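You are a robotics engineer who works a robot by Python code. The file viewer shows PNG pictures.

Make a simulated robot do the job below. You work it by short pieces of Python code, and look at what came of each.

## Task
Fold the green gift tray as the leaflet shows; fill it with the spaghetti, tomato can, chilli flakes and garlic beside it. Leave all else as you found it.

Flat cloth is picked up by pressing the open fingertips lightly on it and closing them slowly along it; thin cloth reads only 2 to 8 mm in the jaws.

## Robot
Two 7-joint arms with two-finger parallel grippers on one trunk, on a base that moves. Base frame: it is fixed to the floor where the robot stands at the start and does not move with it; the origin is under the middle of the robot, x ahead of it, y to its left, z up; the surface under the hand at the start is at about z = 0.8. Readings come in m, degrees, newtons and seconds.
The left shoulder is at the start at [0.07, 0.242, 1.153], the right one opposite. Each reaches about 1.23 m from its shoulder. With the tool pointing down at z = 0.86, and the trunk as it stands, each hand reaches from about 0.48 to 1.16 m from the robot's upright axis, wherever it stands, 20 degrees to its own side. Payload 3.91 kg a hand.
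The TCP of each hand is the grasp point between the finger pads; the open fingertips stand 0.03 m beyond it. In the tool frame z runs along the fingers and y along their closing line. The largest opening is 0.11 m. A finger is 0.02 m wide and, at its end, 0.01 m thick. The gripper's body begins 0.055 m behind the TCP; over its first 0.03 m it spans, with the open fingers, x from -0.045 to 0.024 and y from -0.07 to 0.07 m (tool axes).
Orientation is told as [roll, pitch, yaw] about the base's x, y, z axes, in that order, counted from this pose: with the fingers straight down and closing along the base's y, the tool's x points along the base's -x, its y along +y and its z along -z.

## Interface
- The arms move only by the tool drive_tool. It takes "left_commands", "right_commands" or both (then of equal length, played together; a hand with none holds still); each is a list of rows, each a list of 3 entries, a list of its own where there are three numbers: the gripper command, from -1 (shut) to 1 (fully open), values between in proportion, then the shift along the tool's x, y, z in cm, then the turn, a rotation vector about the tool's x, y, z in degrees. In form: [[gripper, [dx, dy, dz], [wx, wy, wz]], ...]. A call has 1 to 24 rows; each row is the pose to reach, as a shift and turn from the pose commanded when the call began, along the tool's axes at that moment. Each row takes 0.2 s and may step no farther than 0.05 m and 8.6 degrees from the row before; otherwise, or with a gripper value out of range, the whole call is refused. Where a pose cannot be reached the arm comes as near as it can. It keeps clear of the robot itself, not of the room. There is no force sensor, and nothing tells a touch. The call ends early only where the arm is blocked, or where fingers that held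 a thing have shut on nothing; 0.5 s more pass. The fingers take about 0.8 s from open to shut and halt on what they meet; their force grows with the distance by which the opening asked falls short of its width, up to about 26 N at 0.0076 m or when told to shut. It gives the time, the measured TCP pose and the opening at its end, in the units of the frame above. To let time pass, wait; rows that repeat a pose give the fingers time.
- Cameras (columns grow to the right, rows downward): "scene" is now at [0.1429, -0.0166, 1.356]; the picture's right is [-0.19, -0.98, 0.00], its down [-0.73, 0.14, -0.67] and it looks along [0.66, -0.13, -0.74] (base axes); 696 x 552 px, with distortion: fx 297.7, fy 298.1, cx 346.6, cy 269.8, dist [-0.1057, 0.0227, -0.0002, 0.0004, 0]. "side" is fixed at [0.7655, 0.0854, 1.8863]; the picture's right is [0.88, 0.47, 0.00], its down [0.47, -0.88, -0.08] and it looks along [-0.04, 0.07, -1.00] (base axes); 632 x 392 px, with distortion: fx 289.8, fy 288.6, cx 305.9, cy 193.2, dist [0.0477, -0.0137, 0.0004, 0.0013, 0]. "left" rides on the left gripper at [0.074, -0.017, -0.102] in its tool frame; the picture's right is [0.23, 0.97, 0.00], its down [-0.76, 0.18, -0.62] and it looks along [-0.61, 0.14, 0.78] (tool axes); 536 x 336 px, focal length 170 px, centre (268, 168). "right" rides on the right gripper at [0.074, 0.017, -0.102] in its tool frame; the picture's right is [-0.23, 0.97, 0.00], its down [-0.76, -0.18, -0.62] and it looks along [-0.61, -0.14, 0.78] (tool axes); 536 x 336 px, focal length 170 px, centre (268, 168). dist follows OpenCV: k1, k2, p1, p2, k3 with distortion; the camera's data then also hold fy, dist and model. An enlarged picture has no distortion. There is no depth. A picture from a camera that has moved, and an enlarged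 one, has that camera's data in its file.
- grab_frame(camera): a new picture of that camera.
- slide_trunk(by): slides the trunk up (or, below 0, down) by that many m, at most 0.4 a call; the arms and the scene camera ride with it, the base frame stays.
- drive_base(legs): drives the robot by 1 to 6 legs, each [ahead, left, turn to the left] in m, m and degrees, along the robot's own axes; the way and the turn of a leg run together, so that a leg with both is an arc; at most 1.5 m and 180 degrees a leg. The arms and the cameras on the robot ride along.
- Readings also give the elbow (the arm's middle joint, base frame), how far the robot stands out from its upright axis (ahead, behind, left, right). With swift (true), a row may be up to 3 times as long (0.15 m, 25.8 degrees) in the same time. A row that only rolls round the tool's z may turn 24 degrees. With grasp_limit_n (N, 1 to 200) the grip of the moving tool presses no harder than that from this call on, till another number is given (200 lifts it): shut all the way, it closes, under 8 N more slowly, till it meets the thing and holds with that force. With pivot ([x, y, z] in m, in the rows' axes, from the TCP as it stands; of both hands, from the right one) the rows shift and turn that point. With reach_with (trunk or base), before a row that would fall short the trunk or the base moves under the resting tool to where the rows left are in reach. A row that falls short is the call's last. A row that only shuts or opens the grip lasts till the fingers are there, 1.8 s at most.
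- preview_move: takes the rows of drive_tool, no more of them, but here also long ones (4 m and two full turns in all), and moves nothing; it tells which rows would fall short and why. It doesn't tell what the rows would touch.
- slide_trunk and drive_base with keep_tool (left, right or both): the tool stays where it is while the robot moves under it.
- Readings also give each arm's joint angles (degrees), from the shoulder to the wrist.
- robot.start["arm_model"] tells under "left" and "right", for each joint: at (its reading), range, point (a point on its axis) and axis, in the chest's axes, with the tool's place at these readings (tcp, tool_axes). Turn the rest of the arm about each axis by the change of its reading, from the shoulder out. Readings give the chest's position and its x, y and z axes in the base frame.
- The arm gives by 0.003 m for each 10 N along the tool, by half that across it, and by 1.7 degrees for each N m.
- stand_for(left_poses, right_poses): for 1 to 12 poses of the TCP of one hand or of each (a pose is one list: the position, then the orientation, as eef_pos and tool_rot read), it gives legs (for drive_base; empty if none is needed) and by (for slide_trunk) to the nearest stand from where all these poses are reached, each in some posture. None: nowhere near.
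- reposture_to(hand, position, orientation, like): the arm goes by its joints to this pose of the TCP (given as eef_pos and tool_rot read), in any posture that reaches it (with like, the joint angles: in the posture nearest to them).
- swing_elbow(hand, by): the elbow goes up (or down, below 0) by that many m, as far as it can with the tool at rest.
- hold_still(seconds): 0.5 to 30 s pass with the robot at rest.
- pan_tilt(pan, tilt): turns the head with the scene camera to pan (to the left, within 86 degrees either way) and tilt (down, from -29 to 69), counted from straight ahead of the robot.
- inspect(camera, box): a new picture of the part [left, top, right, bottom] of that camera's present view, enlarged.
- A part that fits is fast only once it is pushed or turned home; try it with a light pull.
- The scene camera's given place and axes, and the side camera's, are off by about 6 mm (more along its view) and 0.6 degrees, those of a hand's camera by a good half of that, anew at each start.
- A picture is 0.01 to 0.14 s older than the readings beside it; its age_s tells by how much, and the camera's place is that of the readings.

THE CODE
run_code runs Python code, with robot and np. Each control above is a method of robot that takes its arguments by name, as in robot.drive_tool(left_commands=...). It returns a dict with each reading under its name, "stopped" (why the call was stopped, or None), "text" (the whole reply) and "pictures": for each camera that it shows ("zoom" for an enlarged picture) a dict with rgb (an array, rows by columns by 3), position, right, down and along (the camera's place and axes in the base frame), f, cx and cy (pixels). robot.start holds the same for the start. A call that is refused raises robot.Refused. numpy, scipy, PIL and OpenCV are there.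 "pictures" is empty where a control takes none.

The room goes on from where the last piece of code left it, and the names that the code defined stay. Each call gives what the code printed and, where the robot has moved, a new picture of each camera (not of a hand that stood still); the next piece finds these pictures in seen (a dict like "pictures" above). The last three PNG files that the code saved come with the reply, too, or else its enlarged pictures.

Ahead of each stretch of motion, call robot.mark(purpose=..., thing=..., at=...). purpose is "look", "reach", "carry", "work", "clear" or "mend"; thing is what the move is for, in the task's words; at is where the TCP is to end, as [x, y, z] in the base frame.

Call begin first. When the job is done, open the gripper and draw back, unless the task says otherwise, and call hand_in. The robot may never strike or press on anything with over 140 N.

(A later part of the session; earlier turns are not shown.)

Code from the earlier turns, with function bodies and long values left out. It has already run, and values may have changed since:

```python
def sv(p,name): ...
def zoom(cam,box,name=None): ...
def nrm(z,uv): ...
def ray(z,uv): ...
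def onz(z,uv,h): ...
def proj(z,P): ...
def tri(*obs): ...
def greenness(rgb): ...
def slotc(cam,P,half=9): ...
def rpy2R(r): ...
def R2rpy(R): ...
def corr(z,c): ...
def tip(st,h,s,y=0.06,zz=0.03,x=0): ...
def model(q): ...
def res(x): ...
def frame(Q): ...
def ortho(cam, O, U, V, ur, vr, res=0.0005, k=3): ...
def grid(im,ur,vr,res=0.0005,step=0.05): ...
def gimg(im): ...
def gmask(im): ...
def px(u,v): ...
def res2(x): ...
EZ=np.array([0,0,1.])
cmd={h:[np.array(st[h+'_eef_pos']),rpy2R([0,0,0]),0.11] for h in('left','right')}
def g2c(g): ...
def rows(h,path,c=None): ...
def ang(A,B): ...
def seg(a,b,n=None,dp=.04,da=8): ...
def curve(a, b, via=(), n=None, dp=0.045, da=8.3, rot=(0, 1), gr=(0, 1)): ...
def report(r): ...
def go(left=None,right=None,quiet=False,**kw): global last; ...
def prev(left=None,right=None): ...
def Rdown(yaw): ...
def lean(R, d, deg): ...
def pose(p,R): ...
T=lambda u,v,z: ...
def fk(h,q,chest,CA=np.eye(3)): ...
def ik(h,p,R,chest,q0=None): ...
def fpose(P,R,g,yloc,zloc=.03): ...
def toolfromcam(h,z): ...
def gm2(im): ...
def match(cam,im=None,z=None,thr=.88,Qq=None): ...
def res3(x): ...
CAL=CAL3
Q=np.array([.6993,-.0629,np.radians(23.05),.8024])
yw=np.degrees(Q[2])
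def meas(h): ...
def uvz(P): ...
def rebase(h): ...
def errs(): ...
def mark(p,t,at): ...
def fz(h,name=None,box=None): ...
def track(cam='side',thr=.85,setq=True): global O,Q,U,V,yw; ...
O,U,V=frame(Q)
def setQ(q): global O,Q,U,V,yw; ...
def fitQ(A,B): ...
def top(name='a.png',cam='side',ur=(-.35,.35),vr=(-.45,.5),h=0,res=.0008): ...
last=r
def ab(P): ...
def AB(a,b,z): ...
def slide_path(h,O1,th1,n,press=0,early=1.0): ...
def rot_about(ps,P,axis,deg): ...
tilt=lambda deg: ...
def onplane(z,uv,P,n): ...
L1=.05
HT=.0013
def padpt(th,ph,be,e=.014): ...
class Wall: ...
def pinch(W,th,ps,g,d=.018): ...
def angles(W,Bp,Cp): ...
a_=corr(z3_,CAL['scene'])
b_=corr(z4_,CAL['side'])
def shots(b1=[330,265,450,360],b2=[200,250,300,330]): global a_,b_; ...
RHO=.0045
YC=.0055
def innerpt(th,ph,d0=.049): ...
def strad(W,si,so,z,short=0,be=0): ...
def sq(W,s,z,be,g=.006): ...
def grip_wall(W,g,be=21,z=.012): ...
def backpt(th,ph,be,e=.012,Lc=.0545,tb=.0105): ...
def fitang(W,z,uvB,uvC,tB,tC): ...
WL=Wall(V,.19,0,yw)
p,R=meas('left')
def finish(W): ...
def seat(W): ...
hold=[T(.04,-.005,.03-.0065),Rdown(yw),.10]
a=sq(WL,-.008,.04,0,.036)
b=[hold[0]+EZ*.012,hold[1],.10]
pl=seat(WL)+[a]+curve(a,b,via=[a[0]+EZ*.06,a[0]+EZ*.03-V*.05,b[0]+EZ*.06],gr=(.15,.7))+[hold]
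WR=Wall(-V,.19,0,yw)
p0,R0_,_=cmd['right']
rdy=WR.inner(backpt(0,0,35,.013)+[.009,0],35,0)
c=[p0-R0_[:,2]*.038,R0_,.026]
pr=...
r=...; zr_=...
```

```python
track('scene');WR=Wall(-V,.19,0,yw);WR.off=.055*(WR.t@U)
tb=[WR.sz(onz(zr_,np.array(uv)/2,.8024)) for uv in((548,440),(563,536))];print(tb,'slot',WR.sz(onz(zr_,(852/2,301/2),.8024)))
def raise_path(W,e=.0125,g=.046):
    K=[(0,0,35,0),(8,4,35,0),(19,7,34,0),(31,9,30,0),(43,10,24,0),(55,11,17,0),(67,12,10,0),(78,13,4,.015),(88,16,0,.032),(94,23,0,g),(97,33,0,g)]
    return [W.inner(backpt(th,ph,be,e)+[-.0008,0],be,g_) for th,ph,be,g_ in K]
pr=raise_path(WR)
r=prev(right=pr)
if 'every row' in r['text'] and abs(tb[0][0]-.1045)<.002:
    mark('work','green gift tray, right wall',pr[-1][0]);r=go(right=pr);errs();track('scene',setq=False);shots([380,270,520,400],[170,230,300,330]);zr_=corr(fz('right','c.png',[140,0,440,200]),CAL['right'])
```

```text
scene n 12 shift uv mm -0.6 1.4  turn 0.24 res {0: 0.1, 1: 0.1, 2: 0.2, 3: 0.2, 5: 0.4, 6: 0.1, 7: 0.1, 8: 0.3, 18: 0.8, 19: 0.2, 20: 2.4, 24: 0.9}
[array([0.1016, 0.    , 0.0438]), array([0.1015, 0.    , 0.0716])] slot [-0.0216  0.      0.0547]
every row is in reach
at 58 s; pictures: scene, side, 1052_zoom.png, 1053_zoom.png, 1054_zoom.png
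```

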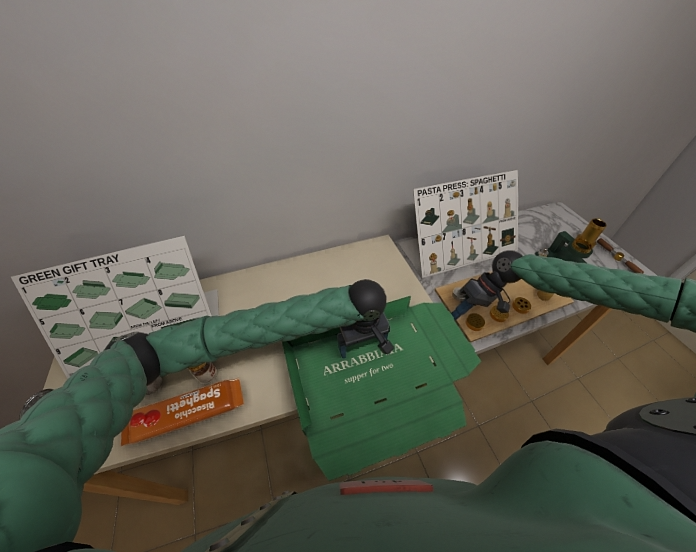

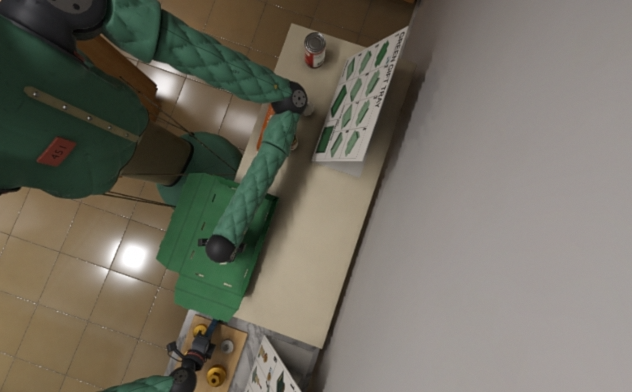

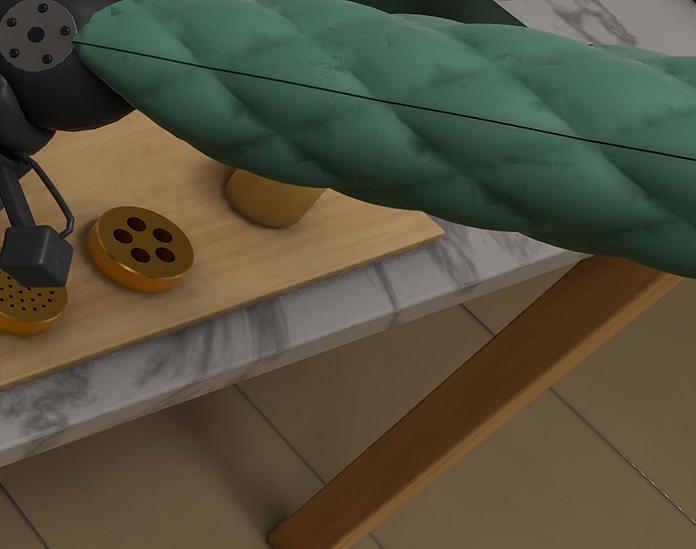

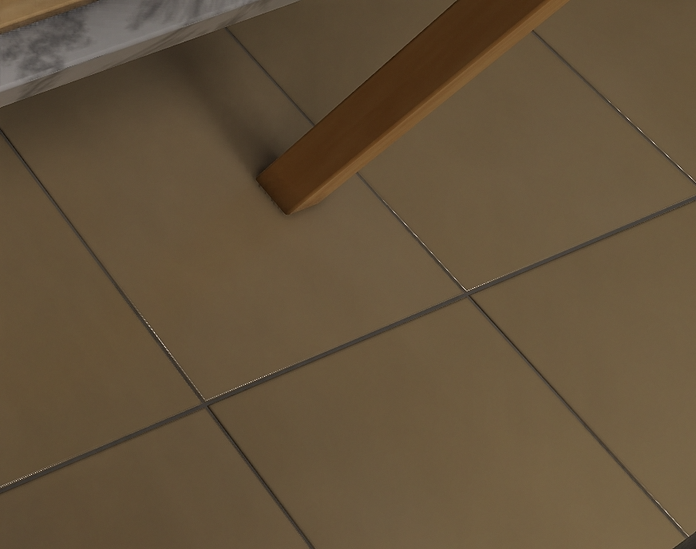

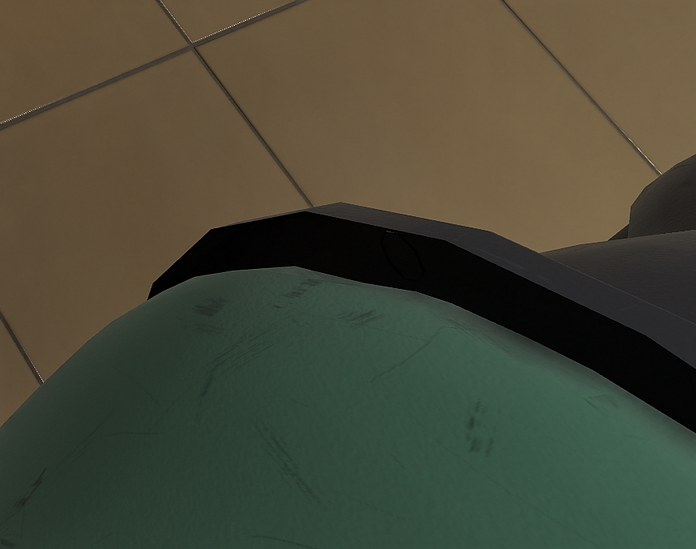

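```python
WR.A=WR.A-WR.n*.0013
pr=raise_path(WR)
mark('work','green gift tray, right wall',pr[-1][0]);r=go(right=pr);errs();track('scene',setq=False);shots([380,270,520,400],[170,230,300,330]);zr_=corr(fz('right','c.png',[140,0,440,200]),CAL['right'])
```

```text
left [ 0.5835 -0.116   0.8322] err mm [-0.2 -2.7  6.3] rot [-0.1, -0.1, 9.1] aerr 0.3 gap 0.0997 [48.7, 17.5, -84.0, 112.0, 50.2, -97.0, 97.0]
right [ 0.6279 -0.2935  0.916 ] err mm [ 1.6 -2.7  2.8] rot [-0.2, 0.0, 8.7] aerr 0.2 gap 0.0443 [41.3, 64.7, -63.0, 128.2, 63.3, -87.8, 52.2]
t 60.2 chest [0.0818, -0.0036, 1.3328] stopped None
left cam err uvz mm [-0.1 -3.5  6.6] rot [ 0.05 -0.13 -0.2 ] tcp uvz [ 0.0395 -0.0092  0.0301]
right cam err uvz mm [ 0.3 -3.4  2. ] rot [ 0.14 -0.02  0.  ] tcp uvz [ 0.0553 -0.191   0.1128]
scene n 9 shift uv mm 0.2 0.3  turn 0.07 res {0: 0.2, 1: 0.1, 2: 0.1, 3: 0.1, 5: 0.2, 6: 0.1, 7: 0.2, 8: 0.2, 19: 0.2}
at 60 s; pictures: scene, right, side, a.png, b.png, c.png
```

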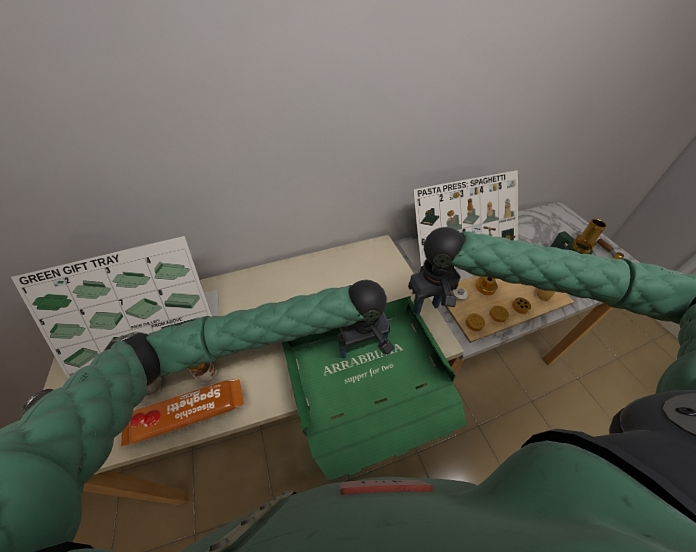

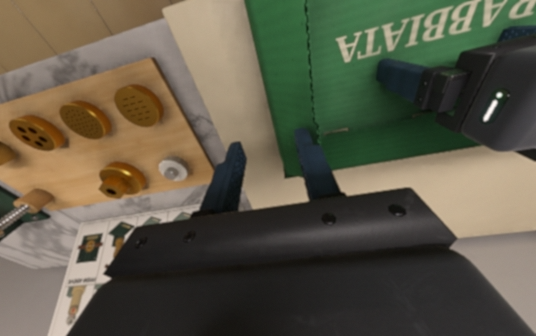

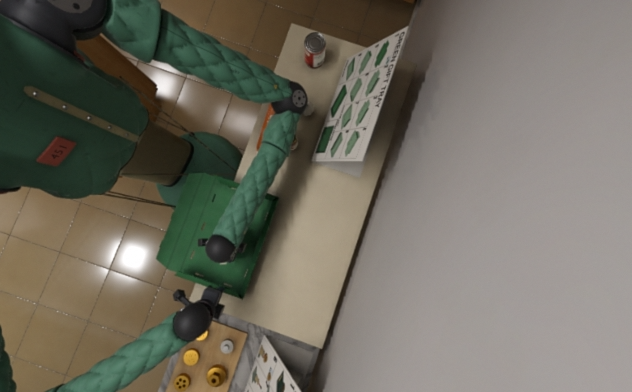

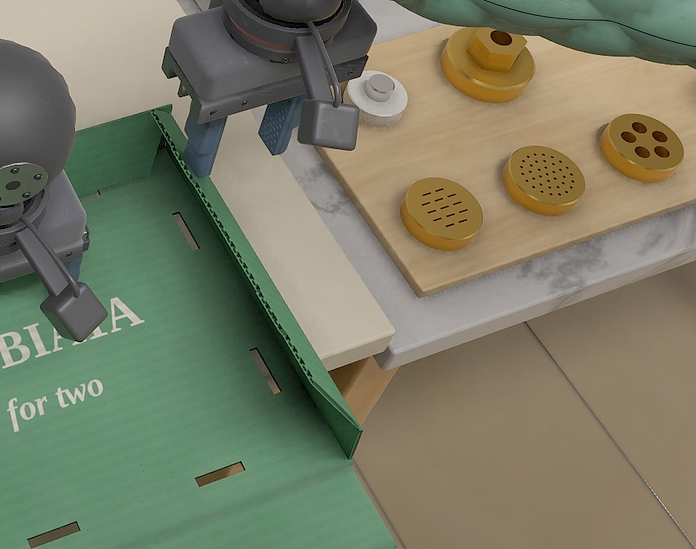

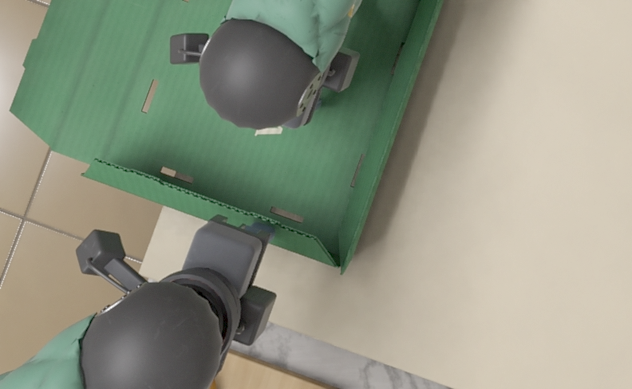

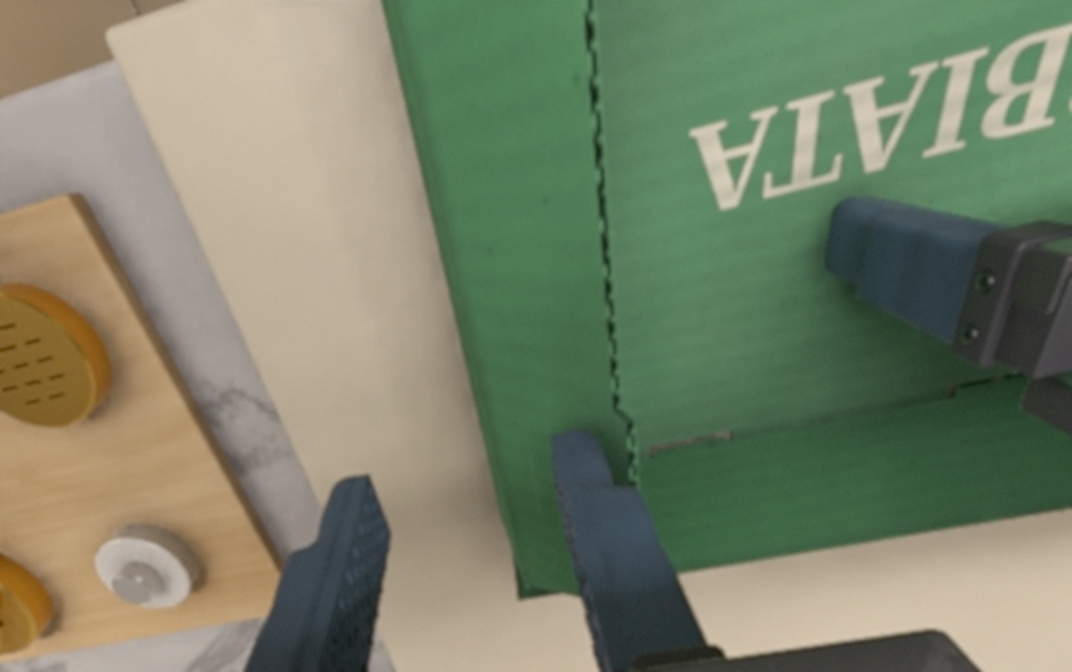

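```python
angles(WR,tri((a_,(360,430)),(b_,(82,174)))[0],tri((a_,(336,412)),(b_,(97,160)))[0])
th,ps=fitang(WR,b_,np.array((82,174)),np.array((97,160)),-.123,-.102)
def d0of(W,h,th,ps):
    p,R=meas(h);c=W.sz(p+R@[0,-W.sg*(last[h+'_finger_gap']/2+.0007+YC),.03-RHO])[:2]
    t,q=np.radians([th,ps]);rel=c-[L1*np.cos(t),-HT+L1*np.sin(t)]
    d=rel@[np.cos(q),np.sin(q)];print('dc',d,'normal',rel@[np.sin(q),-np.cos(q)]);return d+RHO*(q-np.pi/2)
d0=d0of(WR,'right',th,ps);print(d0)
if .039<d0<.05:
    pr=[WR.inner(innerpt(t,p,d0-.001)+[o,-.003],0,.046) for t,p,o in((98,42,-.003),(98,55,-.003),(97,68,-.002),(96,82,-.001),(94,98,0))]
    r=go(right=pr);errs();shots([380,270,520,400],[170,230,300,330]);zr_=corr(fz('right','c.png',[140,0,440,200]),CAL['right'])
    p,R=meas('right');print('pad edge',WR.sz(p+R@[0,.0237,.03]))
```

```text
B [-0.0061  0.0483 -0.1218] C [-0.0223  0.0594 -0.1108] th 97 ps 146 ph 49
th,ps [ 96.4161 126.2233] [-1.3324  0.0659 -2.9044 -1.8234]
dc 0.04337945448395731 normal 0.00645045662988948
0.0462244277242267
left [ 0.5835 -0.116   0.8322] err mm [-0.2 -2.7  6.3] rot [-0.1, -0.1, 9.1] aerr 0.3 gap 0.0997 [48.7, 17.4, -84.1, 111.8, 50.2, -97.0, 97.0]
right [ 0.6263 -0.2787  0.8756] err mm [1.6 1.3 3.1] rot [0.5, 0.2, 8.8] aerr 0.6 gap 0.0461 [38.8, 62.5, -64.5, 126.1, 60.1, -85.3, 52.3]
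t 61.7 chest [0.0812, -0.0011, 1.3316] stopped None
left cam err uvz mm [-0.  -3.5  6.6] rot [ 0.05 -0.15 -0.2 ] tcp uvz [ 0.0396 -0.0092  0.0301]
right cam err uvz mm [0.7 0.7 3.9] rot [-0.59  0.01 -0.15] tcp uvz [ 0.0557 -0.176   0.0739]
pad edge [-0.0367  0.0442  0.0556]
at 62 s; pictures: scene, right, side, a.png, b.png, c.png
```

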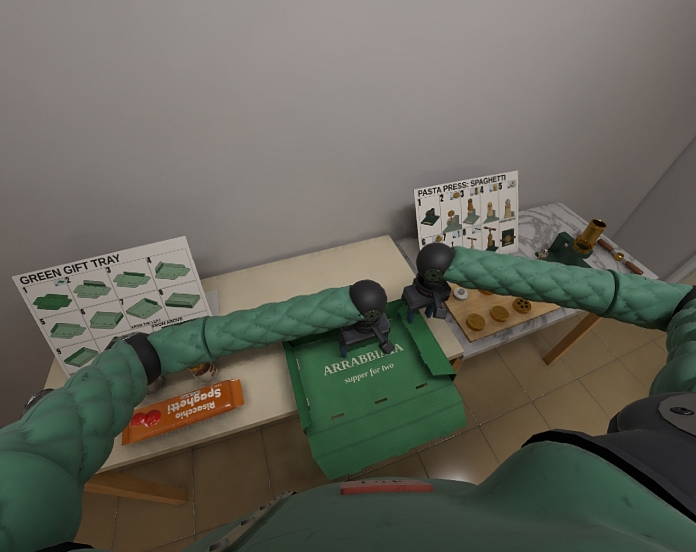

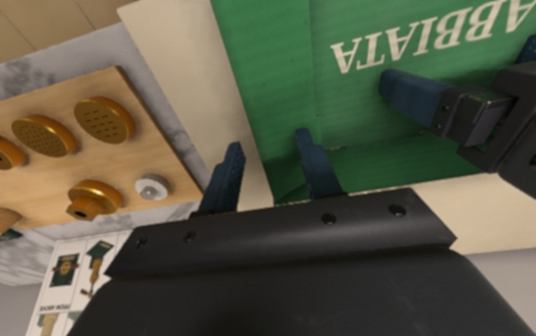

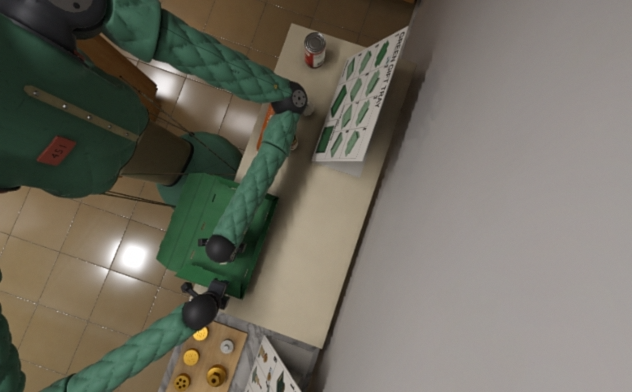

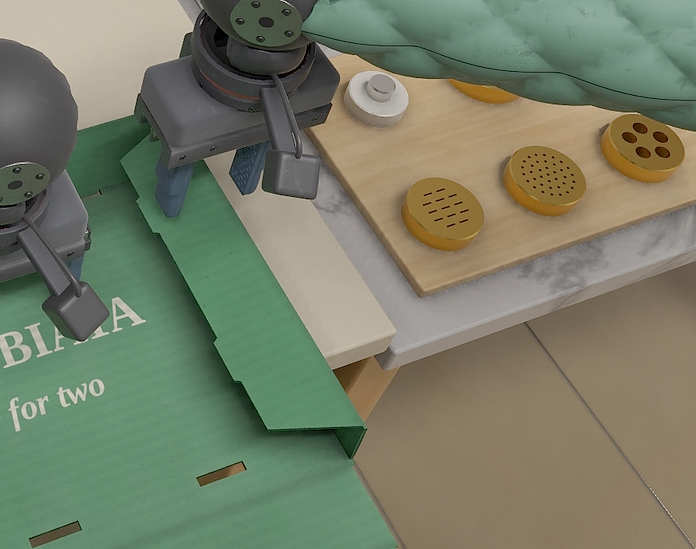

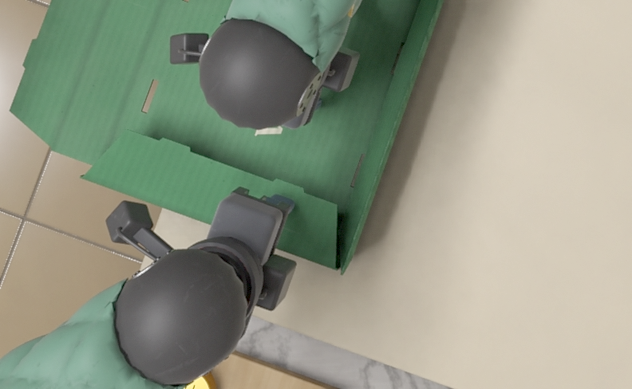

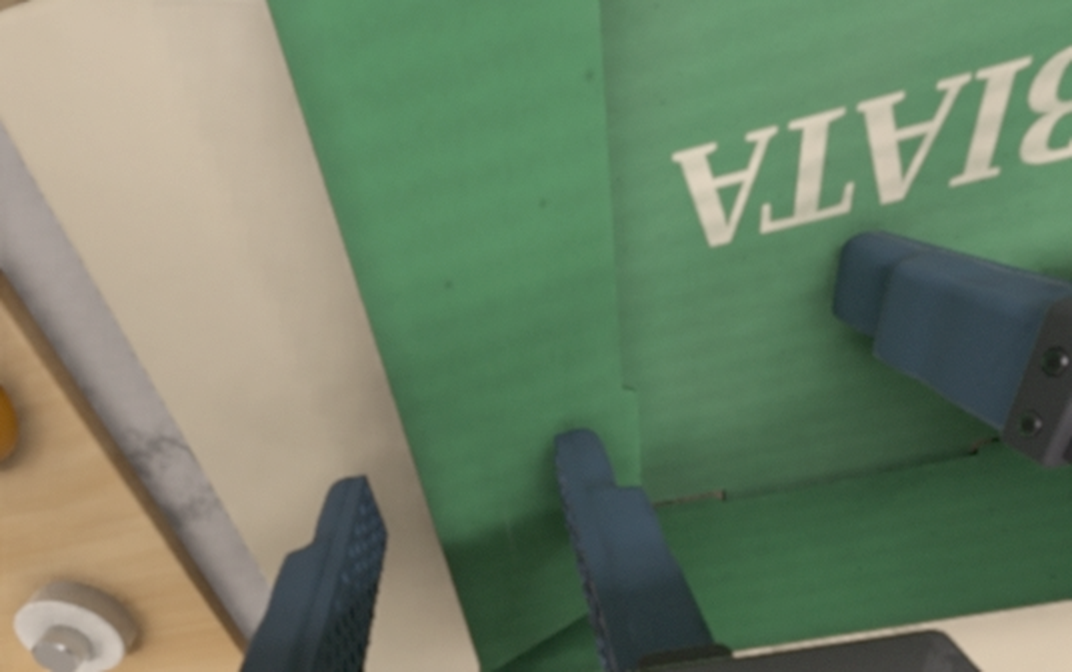

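```python
def finish2(W): return [strad(W,-.0335,.004,.0315),strad(W,-.0295,.003,.024,.002),strad(W,-.0245,.004,.0165,.004),strad(W,-.0195,.005,.010,.005,2),sq(W,-.0055,.011,4.5),sq(W,-.0045,.012,7)]
pr=finish2(WR)
mark('work','green gift tray, right wall',pr[-1][0])
r=go(right=pr);errs();zr_=corr(fz('right','c.png',[150,0,400,200]),CAL['right']);shots([380,290,490,410],[170,230,300,330])
```

```text
left [ 0.5835 -0.116   0.8322] err mm [-0.2 -2.7  6.3] rot [-0.1, -0.1, 9.1] aerr 0.3 gap 0.0997 [48.7, 17.4, -84.1, 111.8, 50.3, -96.9, 96.9]
right [ 0.628  -0.2914  0.8523] err mm [ 1.7 -0.3  8.1] rot [6.9, -0.1, 8.8] aerr 0.2 gap 0.0129 [36.6, 64.7, -64.2, 123.3, 63.7, -76.6, 47.8]
t 63.3 chest [0.0807, -0.0016, 1.3321] stopped None
left cam err uvz mm [-0.  -3.5  6.6] rot [ 0.06 -0.13 -0.2 ] tcp uvz [ 0.0395 -0.0092  0.0301]
right cam err uvz mm [ 1.7 -1.   7.1] rot [ 0.1  -0.18 -0.2 ] tcp uvz [ 0.0567 -0.1888  0.0489]
at 63 s; pictures: scene, right, side, c.png, a.png, b.png
```

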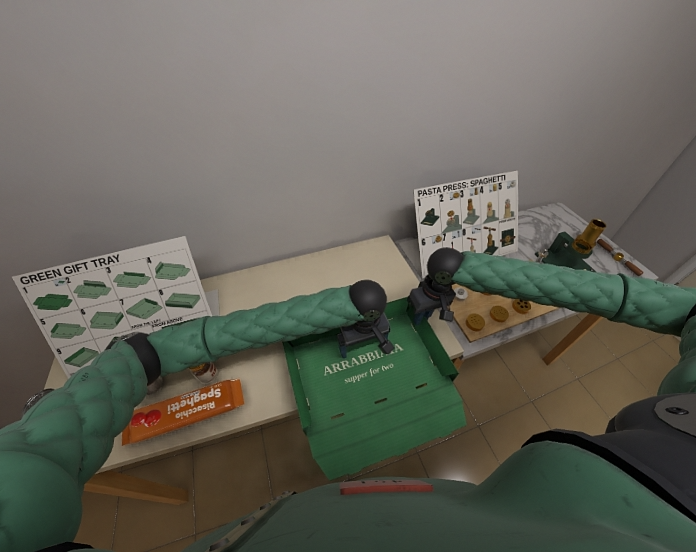

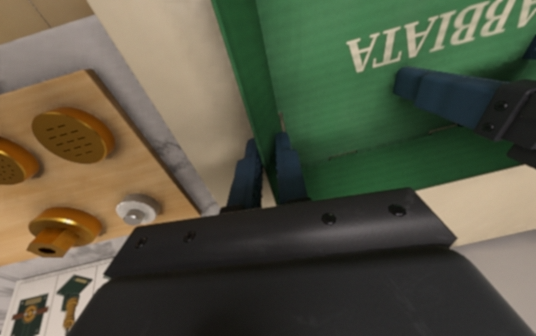

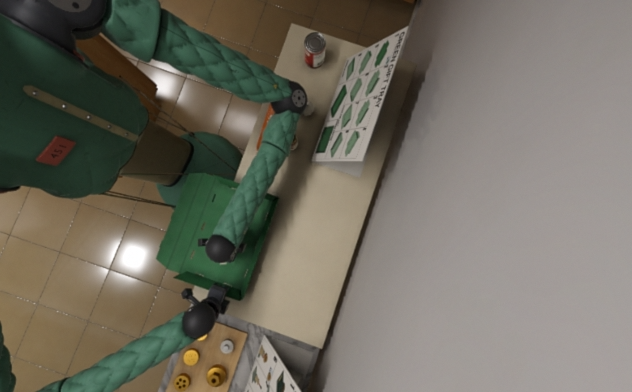

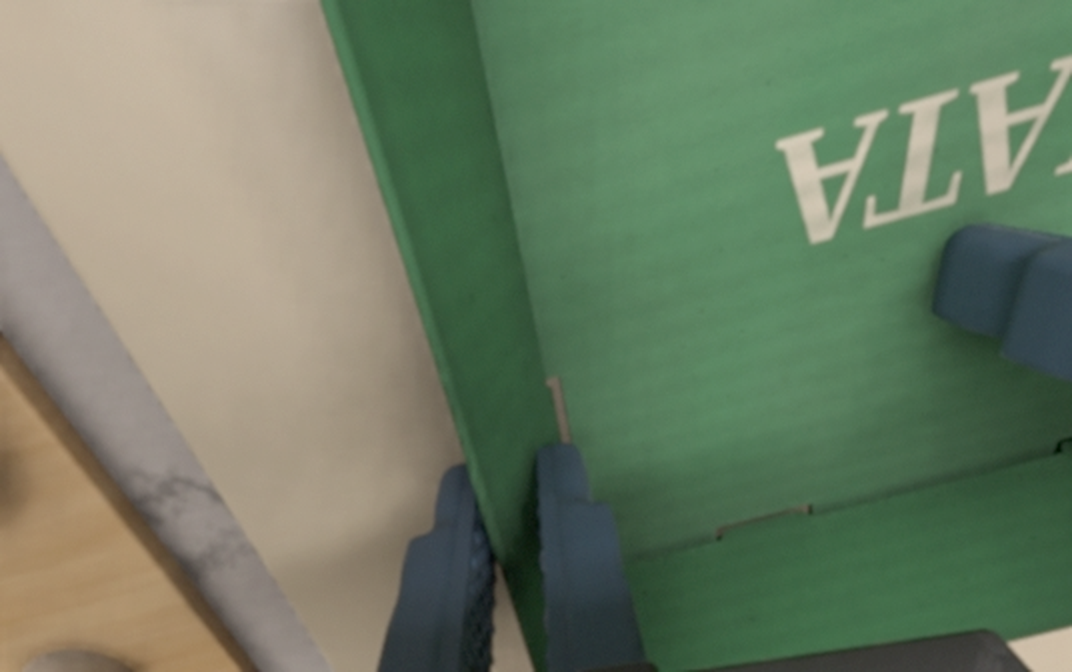

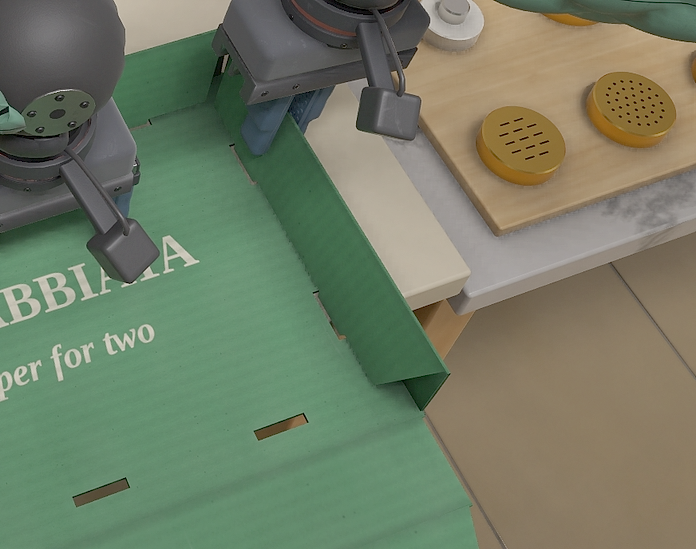

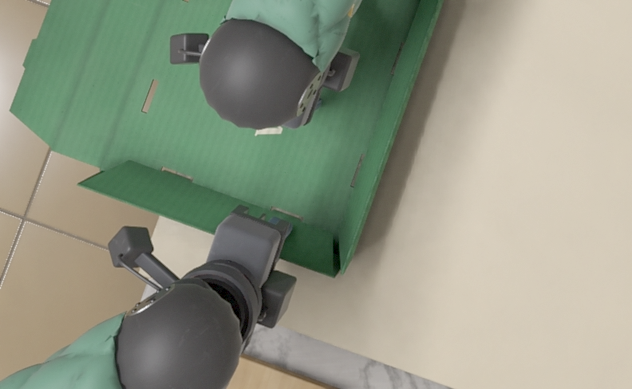

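```python
track('scene')
O1=AB(.19,.29,.8024)
piv=cmd['left'][0]+cmd['left'][1]@[-.009,0,.03]
sl=slide_path('left',O1,Q[2],8)
dO=O1-O
pl=[cmd['left']]*5+[rot_about(ps,piv+(ps[0]-cmd['left'][0]),V,20*(i+1)/8) for i,ps in enumerate(sl)]
a=sq(WR,-.008,.045,0,.03);st_=seat(WR)
Qold=Q.copy();setQ(np.r_[O1[:2],Q[2]])
WN=Wall(-U,.125,0,yw+90)
rdy=WN.inner(backpt(0,0,35,.013)+[.011,0],35,0)
pr=st_+[a]+curve(a,rdy,via=[a[0]+EZ*.07,rdy[0]+EZ*.13-U*.02],da=8.5,gr=(.15,.6))
print([np.round(ab(p+R@[0,0,.03]),3).tolist() for p,R,g in pl[4:]]);print([np.round(ab(p+R@[0,0,.03]),3).tolist() for p,R,g in pr]);print(R2rpy(pl[-1][1]),ab(pl[-1][0]-pl[-1][1][:,2]*.19))
r=prev(pl,pr)
if 'every row' in r['text']:
    mark('reach','green gift tray, near flap',rdy[0]);r=go(pl,pr);errs();track('scene',setq=False);track('left',setq=False);shots([270,250,470,420],[190,160,340,320]);zr_=corr(fz('right','c.png',[100,0,440,220]),CAL['right'])
```

```text
scene n 9 shift uv mm 0.2 0.1  turn 0.07 res {0: 0.2, 1: 0.1, 2: 0.1, 3: 0.1, 5: 0.2, 6: 0.1, 7: 0.1, 8: 0.2, 19: 0.3}
[[0.099, 0.26, 0.796], [0.11, 0.262, 0.796], [0.125, 0.265, 0.797], [0.144, 0.268, 0.797], [0.164, 0.272, 0.797], [0.184, 0.276, 0.798], [0.203, 0.279, 0.798], [0.219, 0.282, 0.799], [0.23, 0.284, 0.799]]
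[[0.113, 0.083, 0.813], [0.113, 0.084, 0.814], [0.113, 0.085, 0.818], [0.113, 0.085, 0.847], [0.109, 0.088, 0.863], [0.099, 0.099, 0.876], [0.085, 0.115, 0.884], [0.068, 0.133, 0.889], [0.05, 0.153, 0.891], [0.032, 0.174, 0.89], [0.013, 0.196, 0.887], [-0.005, 0.217, 0.88], [-0.022, 0.238, 0.87], [-0.036, 0.257, 0.856], [-0.047, 0.273, 0.839], [-0.053, 0.284, 0.819], [-0.054, 0.29, 0.8], [-0.052, 0.292, 0.783]]
[ 0.0298 20.      8.8134] [0.3051 0.2831 1.0057]
right hand would fall short: row 11, 12, 13, 14, 15, 16, 17, 18 (row 11: joint 4 at its end (1 is at the shoulder); short by 0.024 m and 6.0 degrees; another posture of the arm reaches the last pose; with reach_with the robot looks for a place from which the rows are in reach)
at 63 s; pictures: scene, side, 1125_zoom.png, 1126_zoom.png, 1127_zoom.png
```

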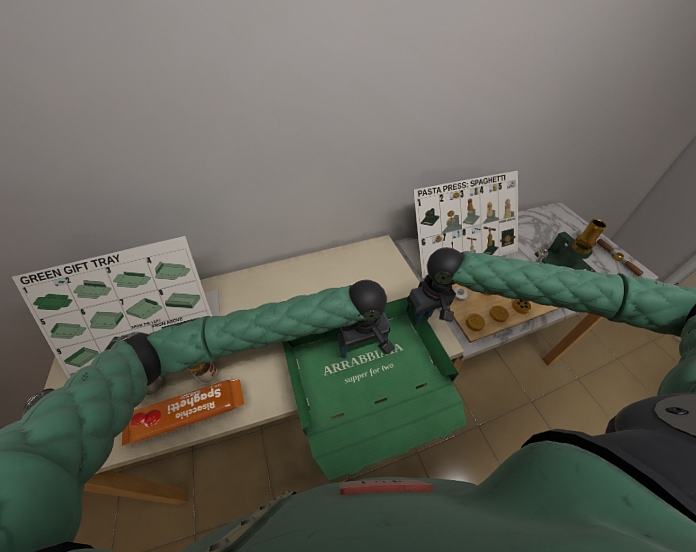

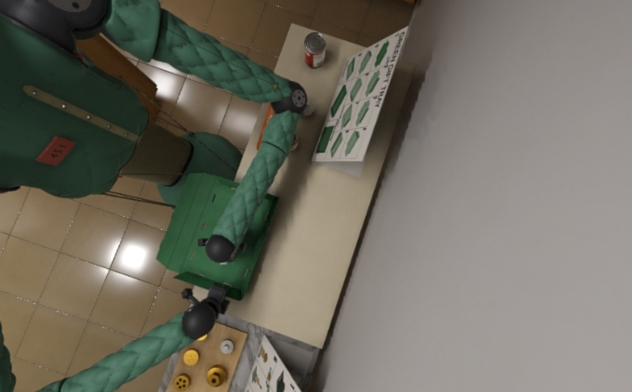

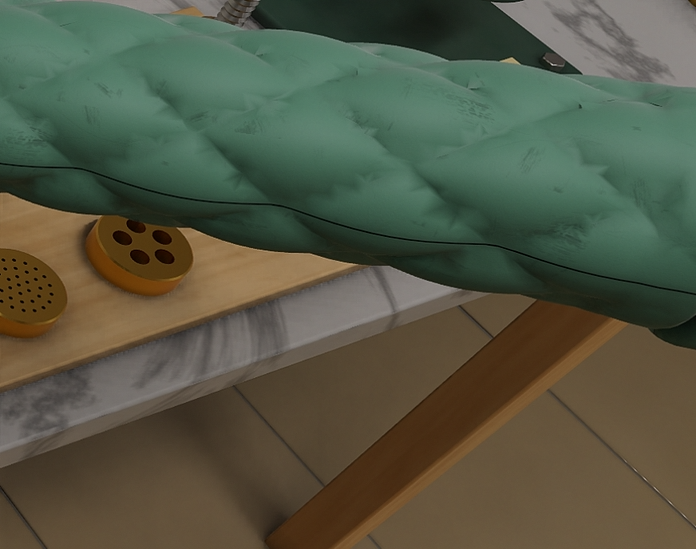

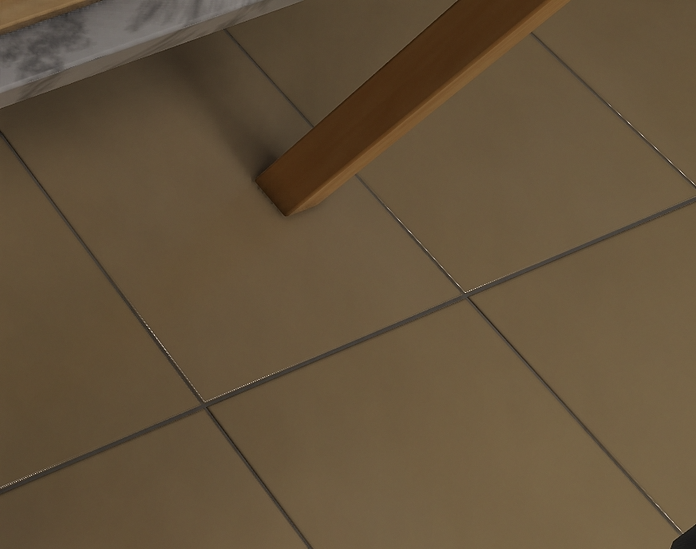

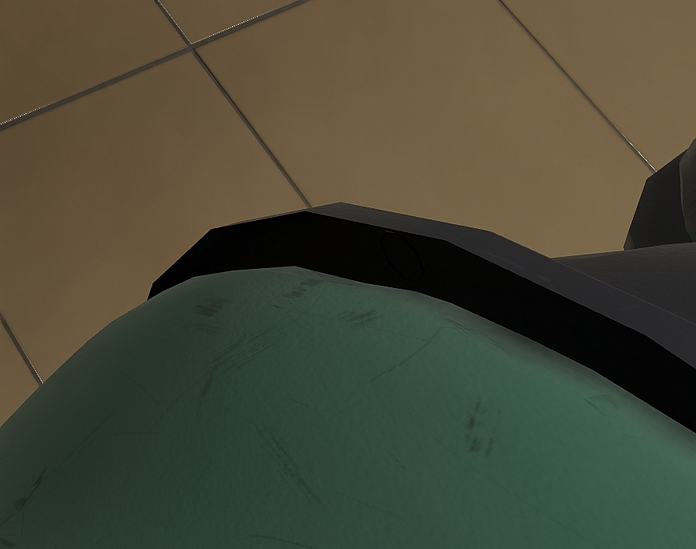

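```python
setQ(Qold)
mark('clear','green gift tray, right wall',sq(WR,-.008,.156,0)[0])
r=go(right=seat(WR)[:2]+[sq(WR,-.008,.018,0,.034)])
r=robot.slide_trunk(by=.14,keep_tool='left');last=r;report(r);errs();shots([280,290,480,450],[150,160,330,330])
```

```text
left [ 0.5836 -0.116   0.8322] err mm [-0.1 -2.7  6.3] rot [-0.1, -0.1, 9.1] aerr 0.3 gap 0.0997 [48.7, 17.4, -84.1, 111.9, 50.2, -97.0, 97.1]
right [ 0.627  -0.283   0.8522] err mm [1.7 1.  1.8] rot [0.2, 0.0, 8.8] aerr 0.2 gap 0.0346 [38.0, 62.2, -65.8, 124.5, 58.2, -83.6, 51.8]
t 64.5 chest [0.0828, -0.0024, 1.3323] stopped None
left [ 0.5836 -0.116   0.8322] err mm [-0.1 -2.7  6.3] rot [-0.1, -0.1, 9.1] aerr 0.3 gap 0.0997 [43.5, 16.8, -89.5, 100.7, 43.3, -85.8, 92.8]
right [ 0.6266 -0.284   0.9911] err mm [  1.3   0.  140.7] rot [0.2, 0.1, 8.8] aerr 0.3 gap 0.0346 [38.3, 62.3, -66.3, 124.5, 58.2, -83.4, 51.9]
t 67.2 chest [0.0828, -0.0027, 1.471] stopped None
left cam err uvz mm [-0.  -3.5  6.5] rot [ 0.06 -0.15 -0.2 ] tcp uvz [ 0.0393 -0.0094  0.03  ]
right cam err uvz mm [  1.2   0.2 140. ] rot [-0.23 -0.01 -0.15] tcp uvz [ 0.0557 -0.1807  0.188 ]
at 67 s; pictures: scene, right, side, a.png, b.png
```

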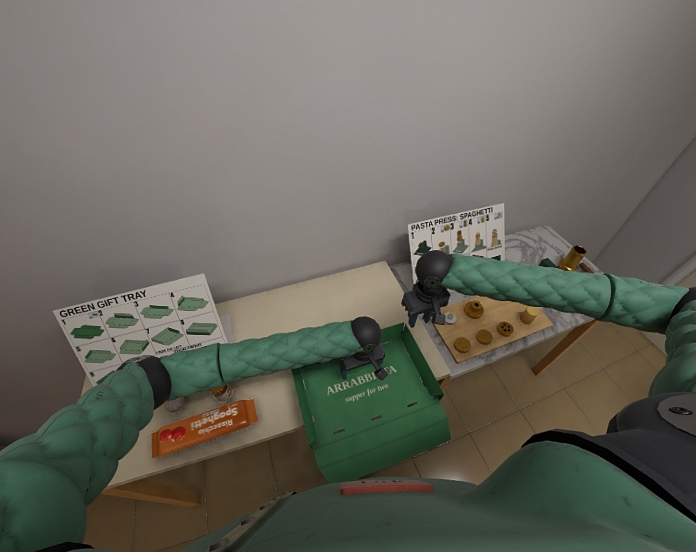

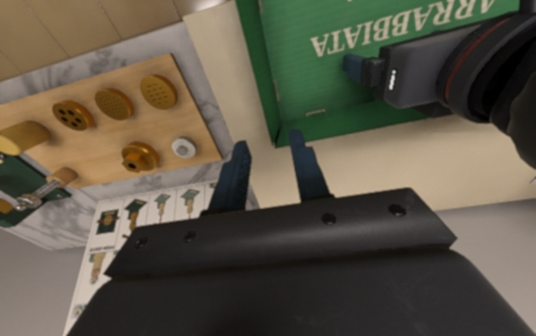

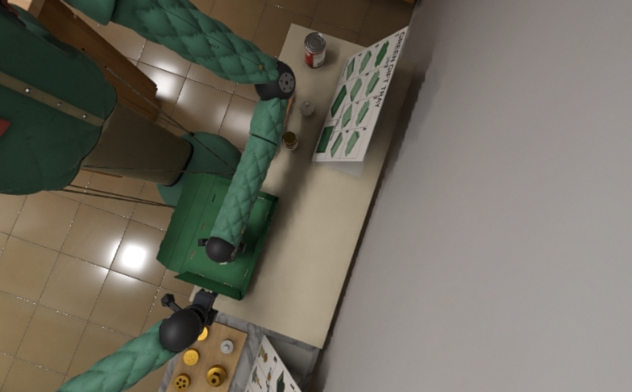

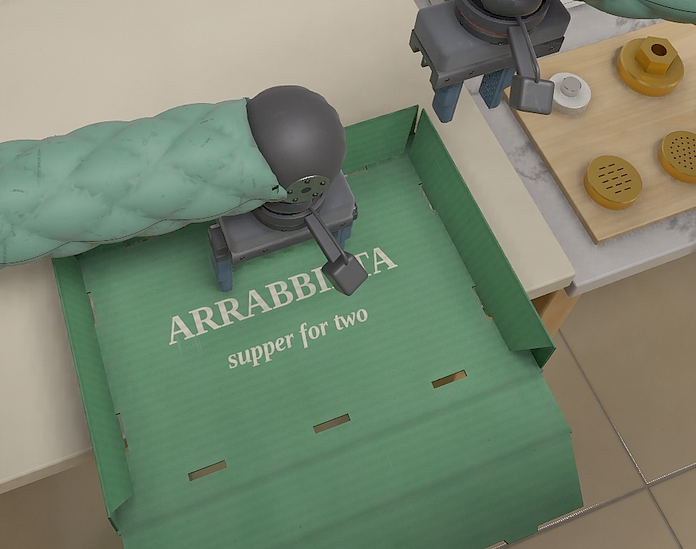

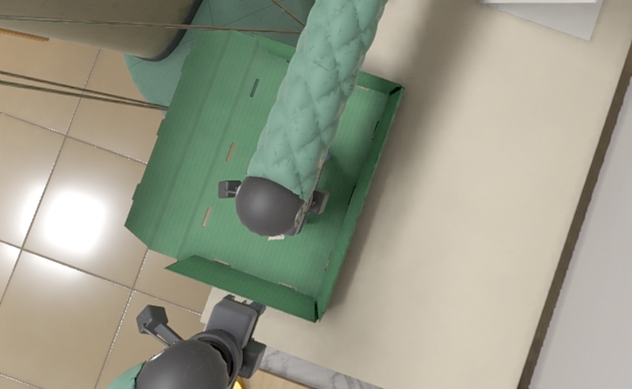

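```python
rebase('right')
O1=AB(.19,.29,.8024)
piv=cmd['left'][0]+cmd['left'][1]@[-.009,0,.03]
sl=slide_path('left',O1,Q[2],9)
pl=[rot_about(ps,piv+(ps[0]-cmd['left'][0]),V,20*(i+1)/9) for i,ps in enumerate(sl)]
Qold=Q.copy();setQ(np.r_[O1[:2],Q[2]])
WN=Wall(-U,.125,0,yw+90)
rdy=WN.inner(backpt(0,0,35,.013)+[.011,0],35,0)
pr=curve(cmd['right'],rdy,via=[rdy[0]+EZ*.10-U*.015],da=8.5,gr=(0,.5))
print([np.round(ab(p+R@[0,0,.03]),3).tolist() for p,R,g in pr])
r=prev(pl,pr);r2=prev(pl,pr+raise_path(WN)+finish2(WN))
if 'every row' in r['text'] and 'every row' in r2['text']:
    mark('reach','green gift tray, near flap',rdy[0]);r=go(pl,pr);errs();track('scene',setq=False);track('left',setq=False);shots([270,270,470,440],[190,160,340,320]);zr_=corr(fz('right','c.png',[100,0,440,220]),CAL['right'])
```

```text
[[0.103, 0.096, 0.956], [0.09, 0.11, 0.95], [0.076, 0.125, 0.943], [0.06, 0.143, 0.934], [0.044, 0.162, 0.925], [0.027, 0.181, 0.914], [0.01, 0.201, 0.902], [-0.006, 0.221, 0.888], [-0.021, 0.24, 0.873], [-0.035, 0.258, 0.857], [-0.045, 0.272, 0.838], [-0.051, 0.284, 0.819], [-0.053, 0.29, 0.8], [-0.052, 0.292, 0.783]]
every row is in reach
every row is in reach
left [ 0.7179 -0.0714  0.8341] err mm [-1.4 -4.2  6.9] rot [0.0, 20.3, 8.6] aerr 0.4 gap 0.1001 [47.6, 15.2, -80.1, 80.2, 69.1, -87.5, 69.6]
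right [ 0.4124 -0.1076  0.8075] err mm [-0.4  0.7 -0.1] rot [-34.9, 0.0, 98.7] aerr 0.1 gap 0.0 [31.5, 45.4, -107.0, 125.7, -16.6, -78.8, 8.8]
t 71.1 chest [0.0816, -0.003, 1.4717] stopped None
left cam err uvz mm [-1.  -3.8  5.1] rot [-0.04  0.27  0.1 ] tcp uvz [ 0.0491 -0.0097  0.0299]
right cam err uvz mm [-0.6  1.1 -1. ] rot [ 0.04 -0.06  0.01] tcp uvz [-0.2597  0.0011  0.0042]
scene n 9 shift uv mm -1.6 -1.5  turn -0.27 res {0: 0.1, 1: 0.1, 2: 0.0, 3: 0.1, 4: 0.1, 5: 0.1, 6: 0.1, 7: 0.1, 8: 0.1}
left n 8 shift uv mm -1.7 -1.8  turn -0.13 res {0: 0.8, 1: 0.5, 2: 0.1, 3: 0.4, 4: 0.9, 5: 1.3, 6: 0.7, 7: 0.4}
at 71 s; pictures: scene, right, left, side, a.png, b.png, c.png
```

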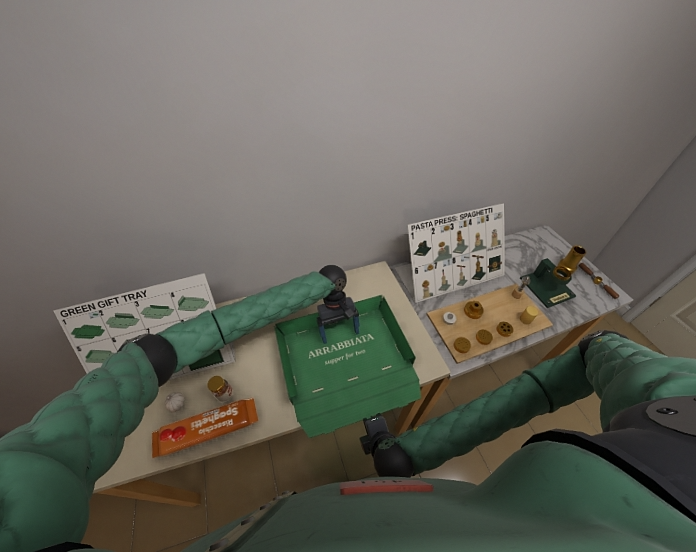

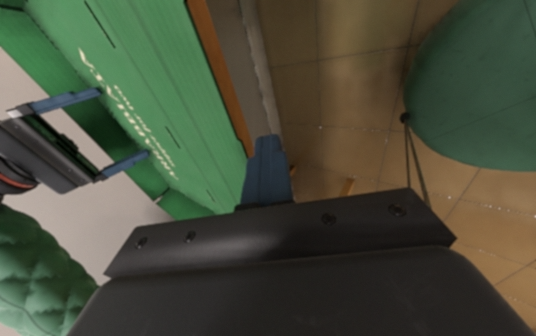

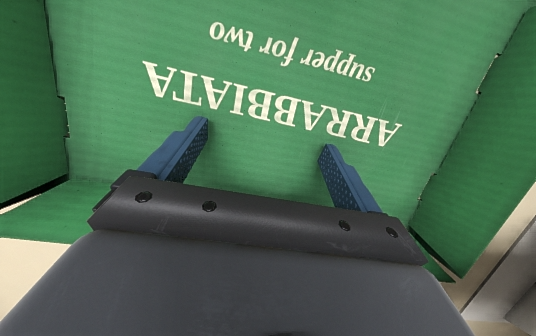

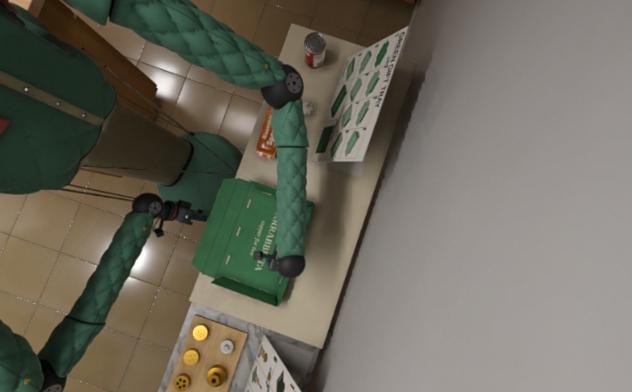

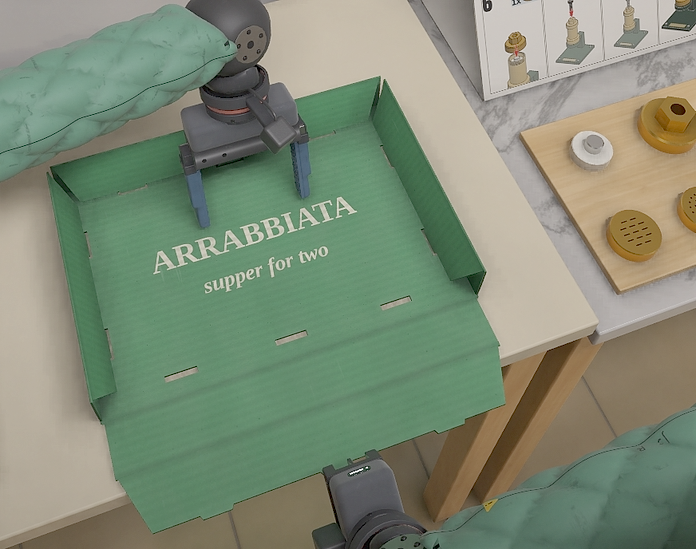

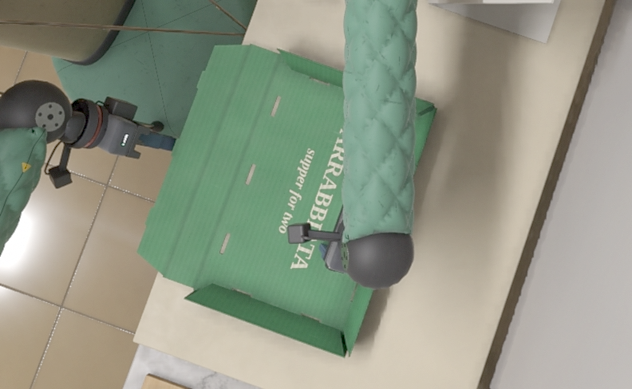

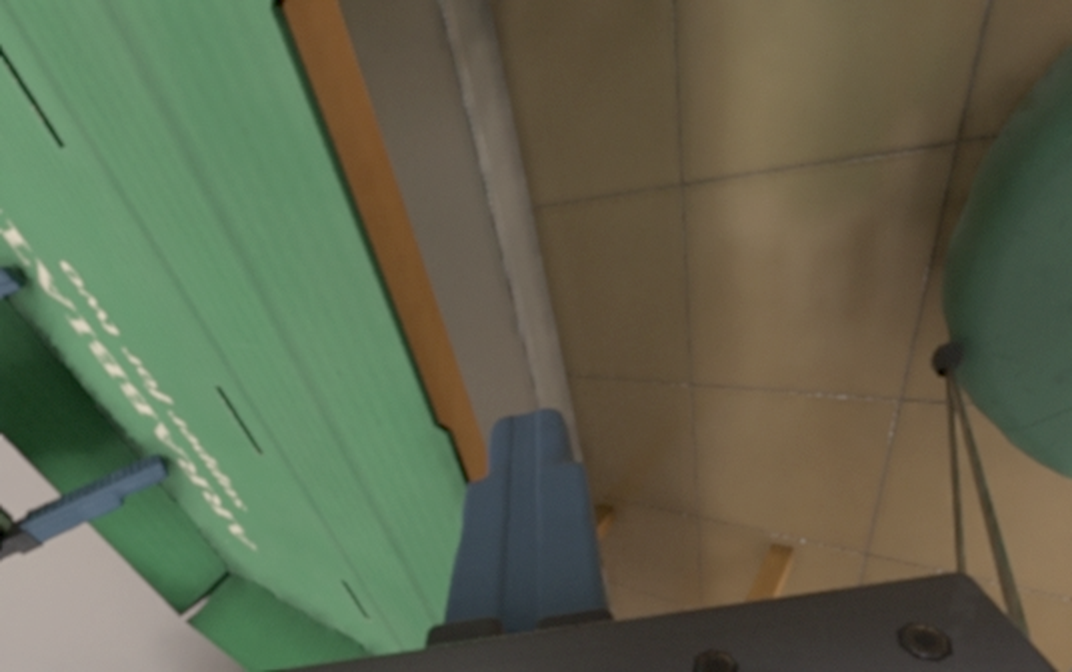

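```python
track('scene');WN=Wall(-U,.125,0,yw+90)
print('tab',WN.sz(onz(zr_,(446/2,431/2),.8024)),'slot',WN.sz(onz(zr_,(240/2,420/2),.8024)),'tab side',WN.sz(onz(b_,(173,147),.8024)))
rebase('right')
pr=raise_path(WN,e=.0115,g=.048)
hold=[cmd['left'][0]-EZ*.0015,cmd['left'][1],.10]
mark('work','green gift tray, near wall',pr[-1][0]);r=go([hold],pr);errs();track('scene',setq=False);shots([260,290,440,430],[200,170,340,315]);zr_=corr(fz('right','c.png',[140,0,440,200]),CAL['right'])
```

```text
scene n 9 shift uv mm -1.6 -1.5  turn -0.27 res {0: 0.1, 1: 0.1, 2: 0.0, 3: 0.1, 4: 0.1, 5: 0.1, 6: 0.1, 7: 0.1, 8: 0.1}
tab [0.1064 0.     0.0135] slot [-0.019   0.     -0.0004] tab side [0.1061 0.     0.0012]
left [ 0.7194 -0.0711  0.8347] err mm [ 0.1 -3.9  9. ] rot [0.0, 19.8, 8.5] aerr 0.4 gap 0.1 [47.7, 15.3, -80.2, 80.4, 68.7, -87.4, 69.7]
right [ 0.5439 -0.0896  0.9172] err mm [-0.6 -0.6  3.3] rot [-0.1, 0.0, 98.6] aerr 0.2 gap 0.0462 [50.5, 43.7, -93.9, 124.7, 47.9, -81.9, -11.8]
t 73.7 chest [0.0831, -0.0015, 1.4694] stopped None
left cam err uvz mm [ 1.8 -4.2  8.5] rot [-0.05 -0.29  0.27] tcp uvz [ 0.0536 -0.0083  0.0318]
right cam err uvz mm [-1.5 -0.2  3.8] rot [ 0.11 -0.04 -0.27] tcp uvz [-0.1258 -0.0002  0.1154]
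scene n 4 shift uv mm 2.8 0.4  turn 0.01 res {0: 0.1, 1: 0.0, 2: 0.1, 6: 0.0}
at 74 s; pictures: scene, right, side, a.png, b.png, c.png
```

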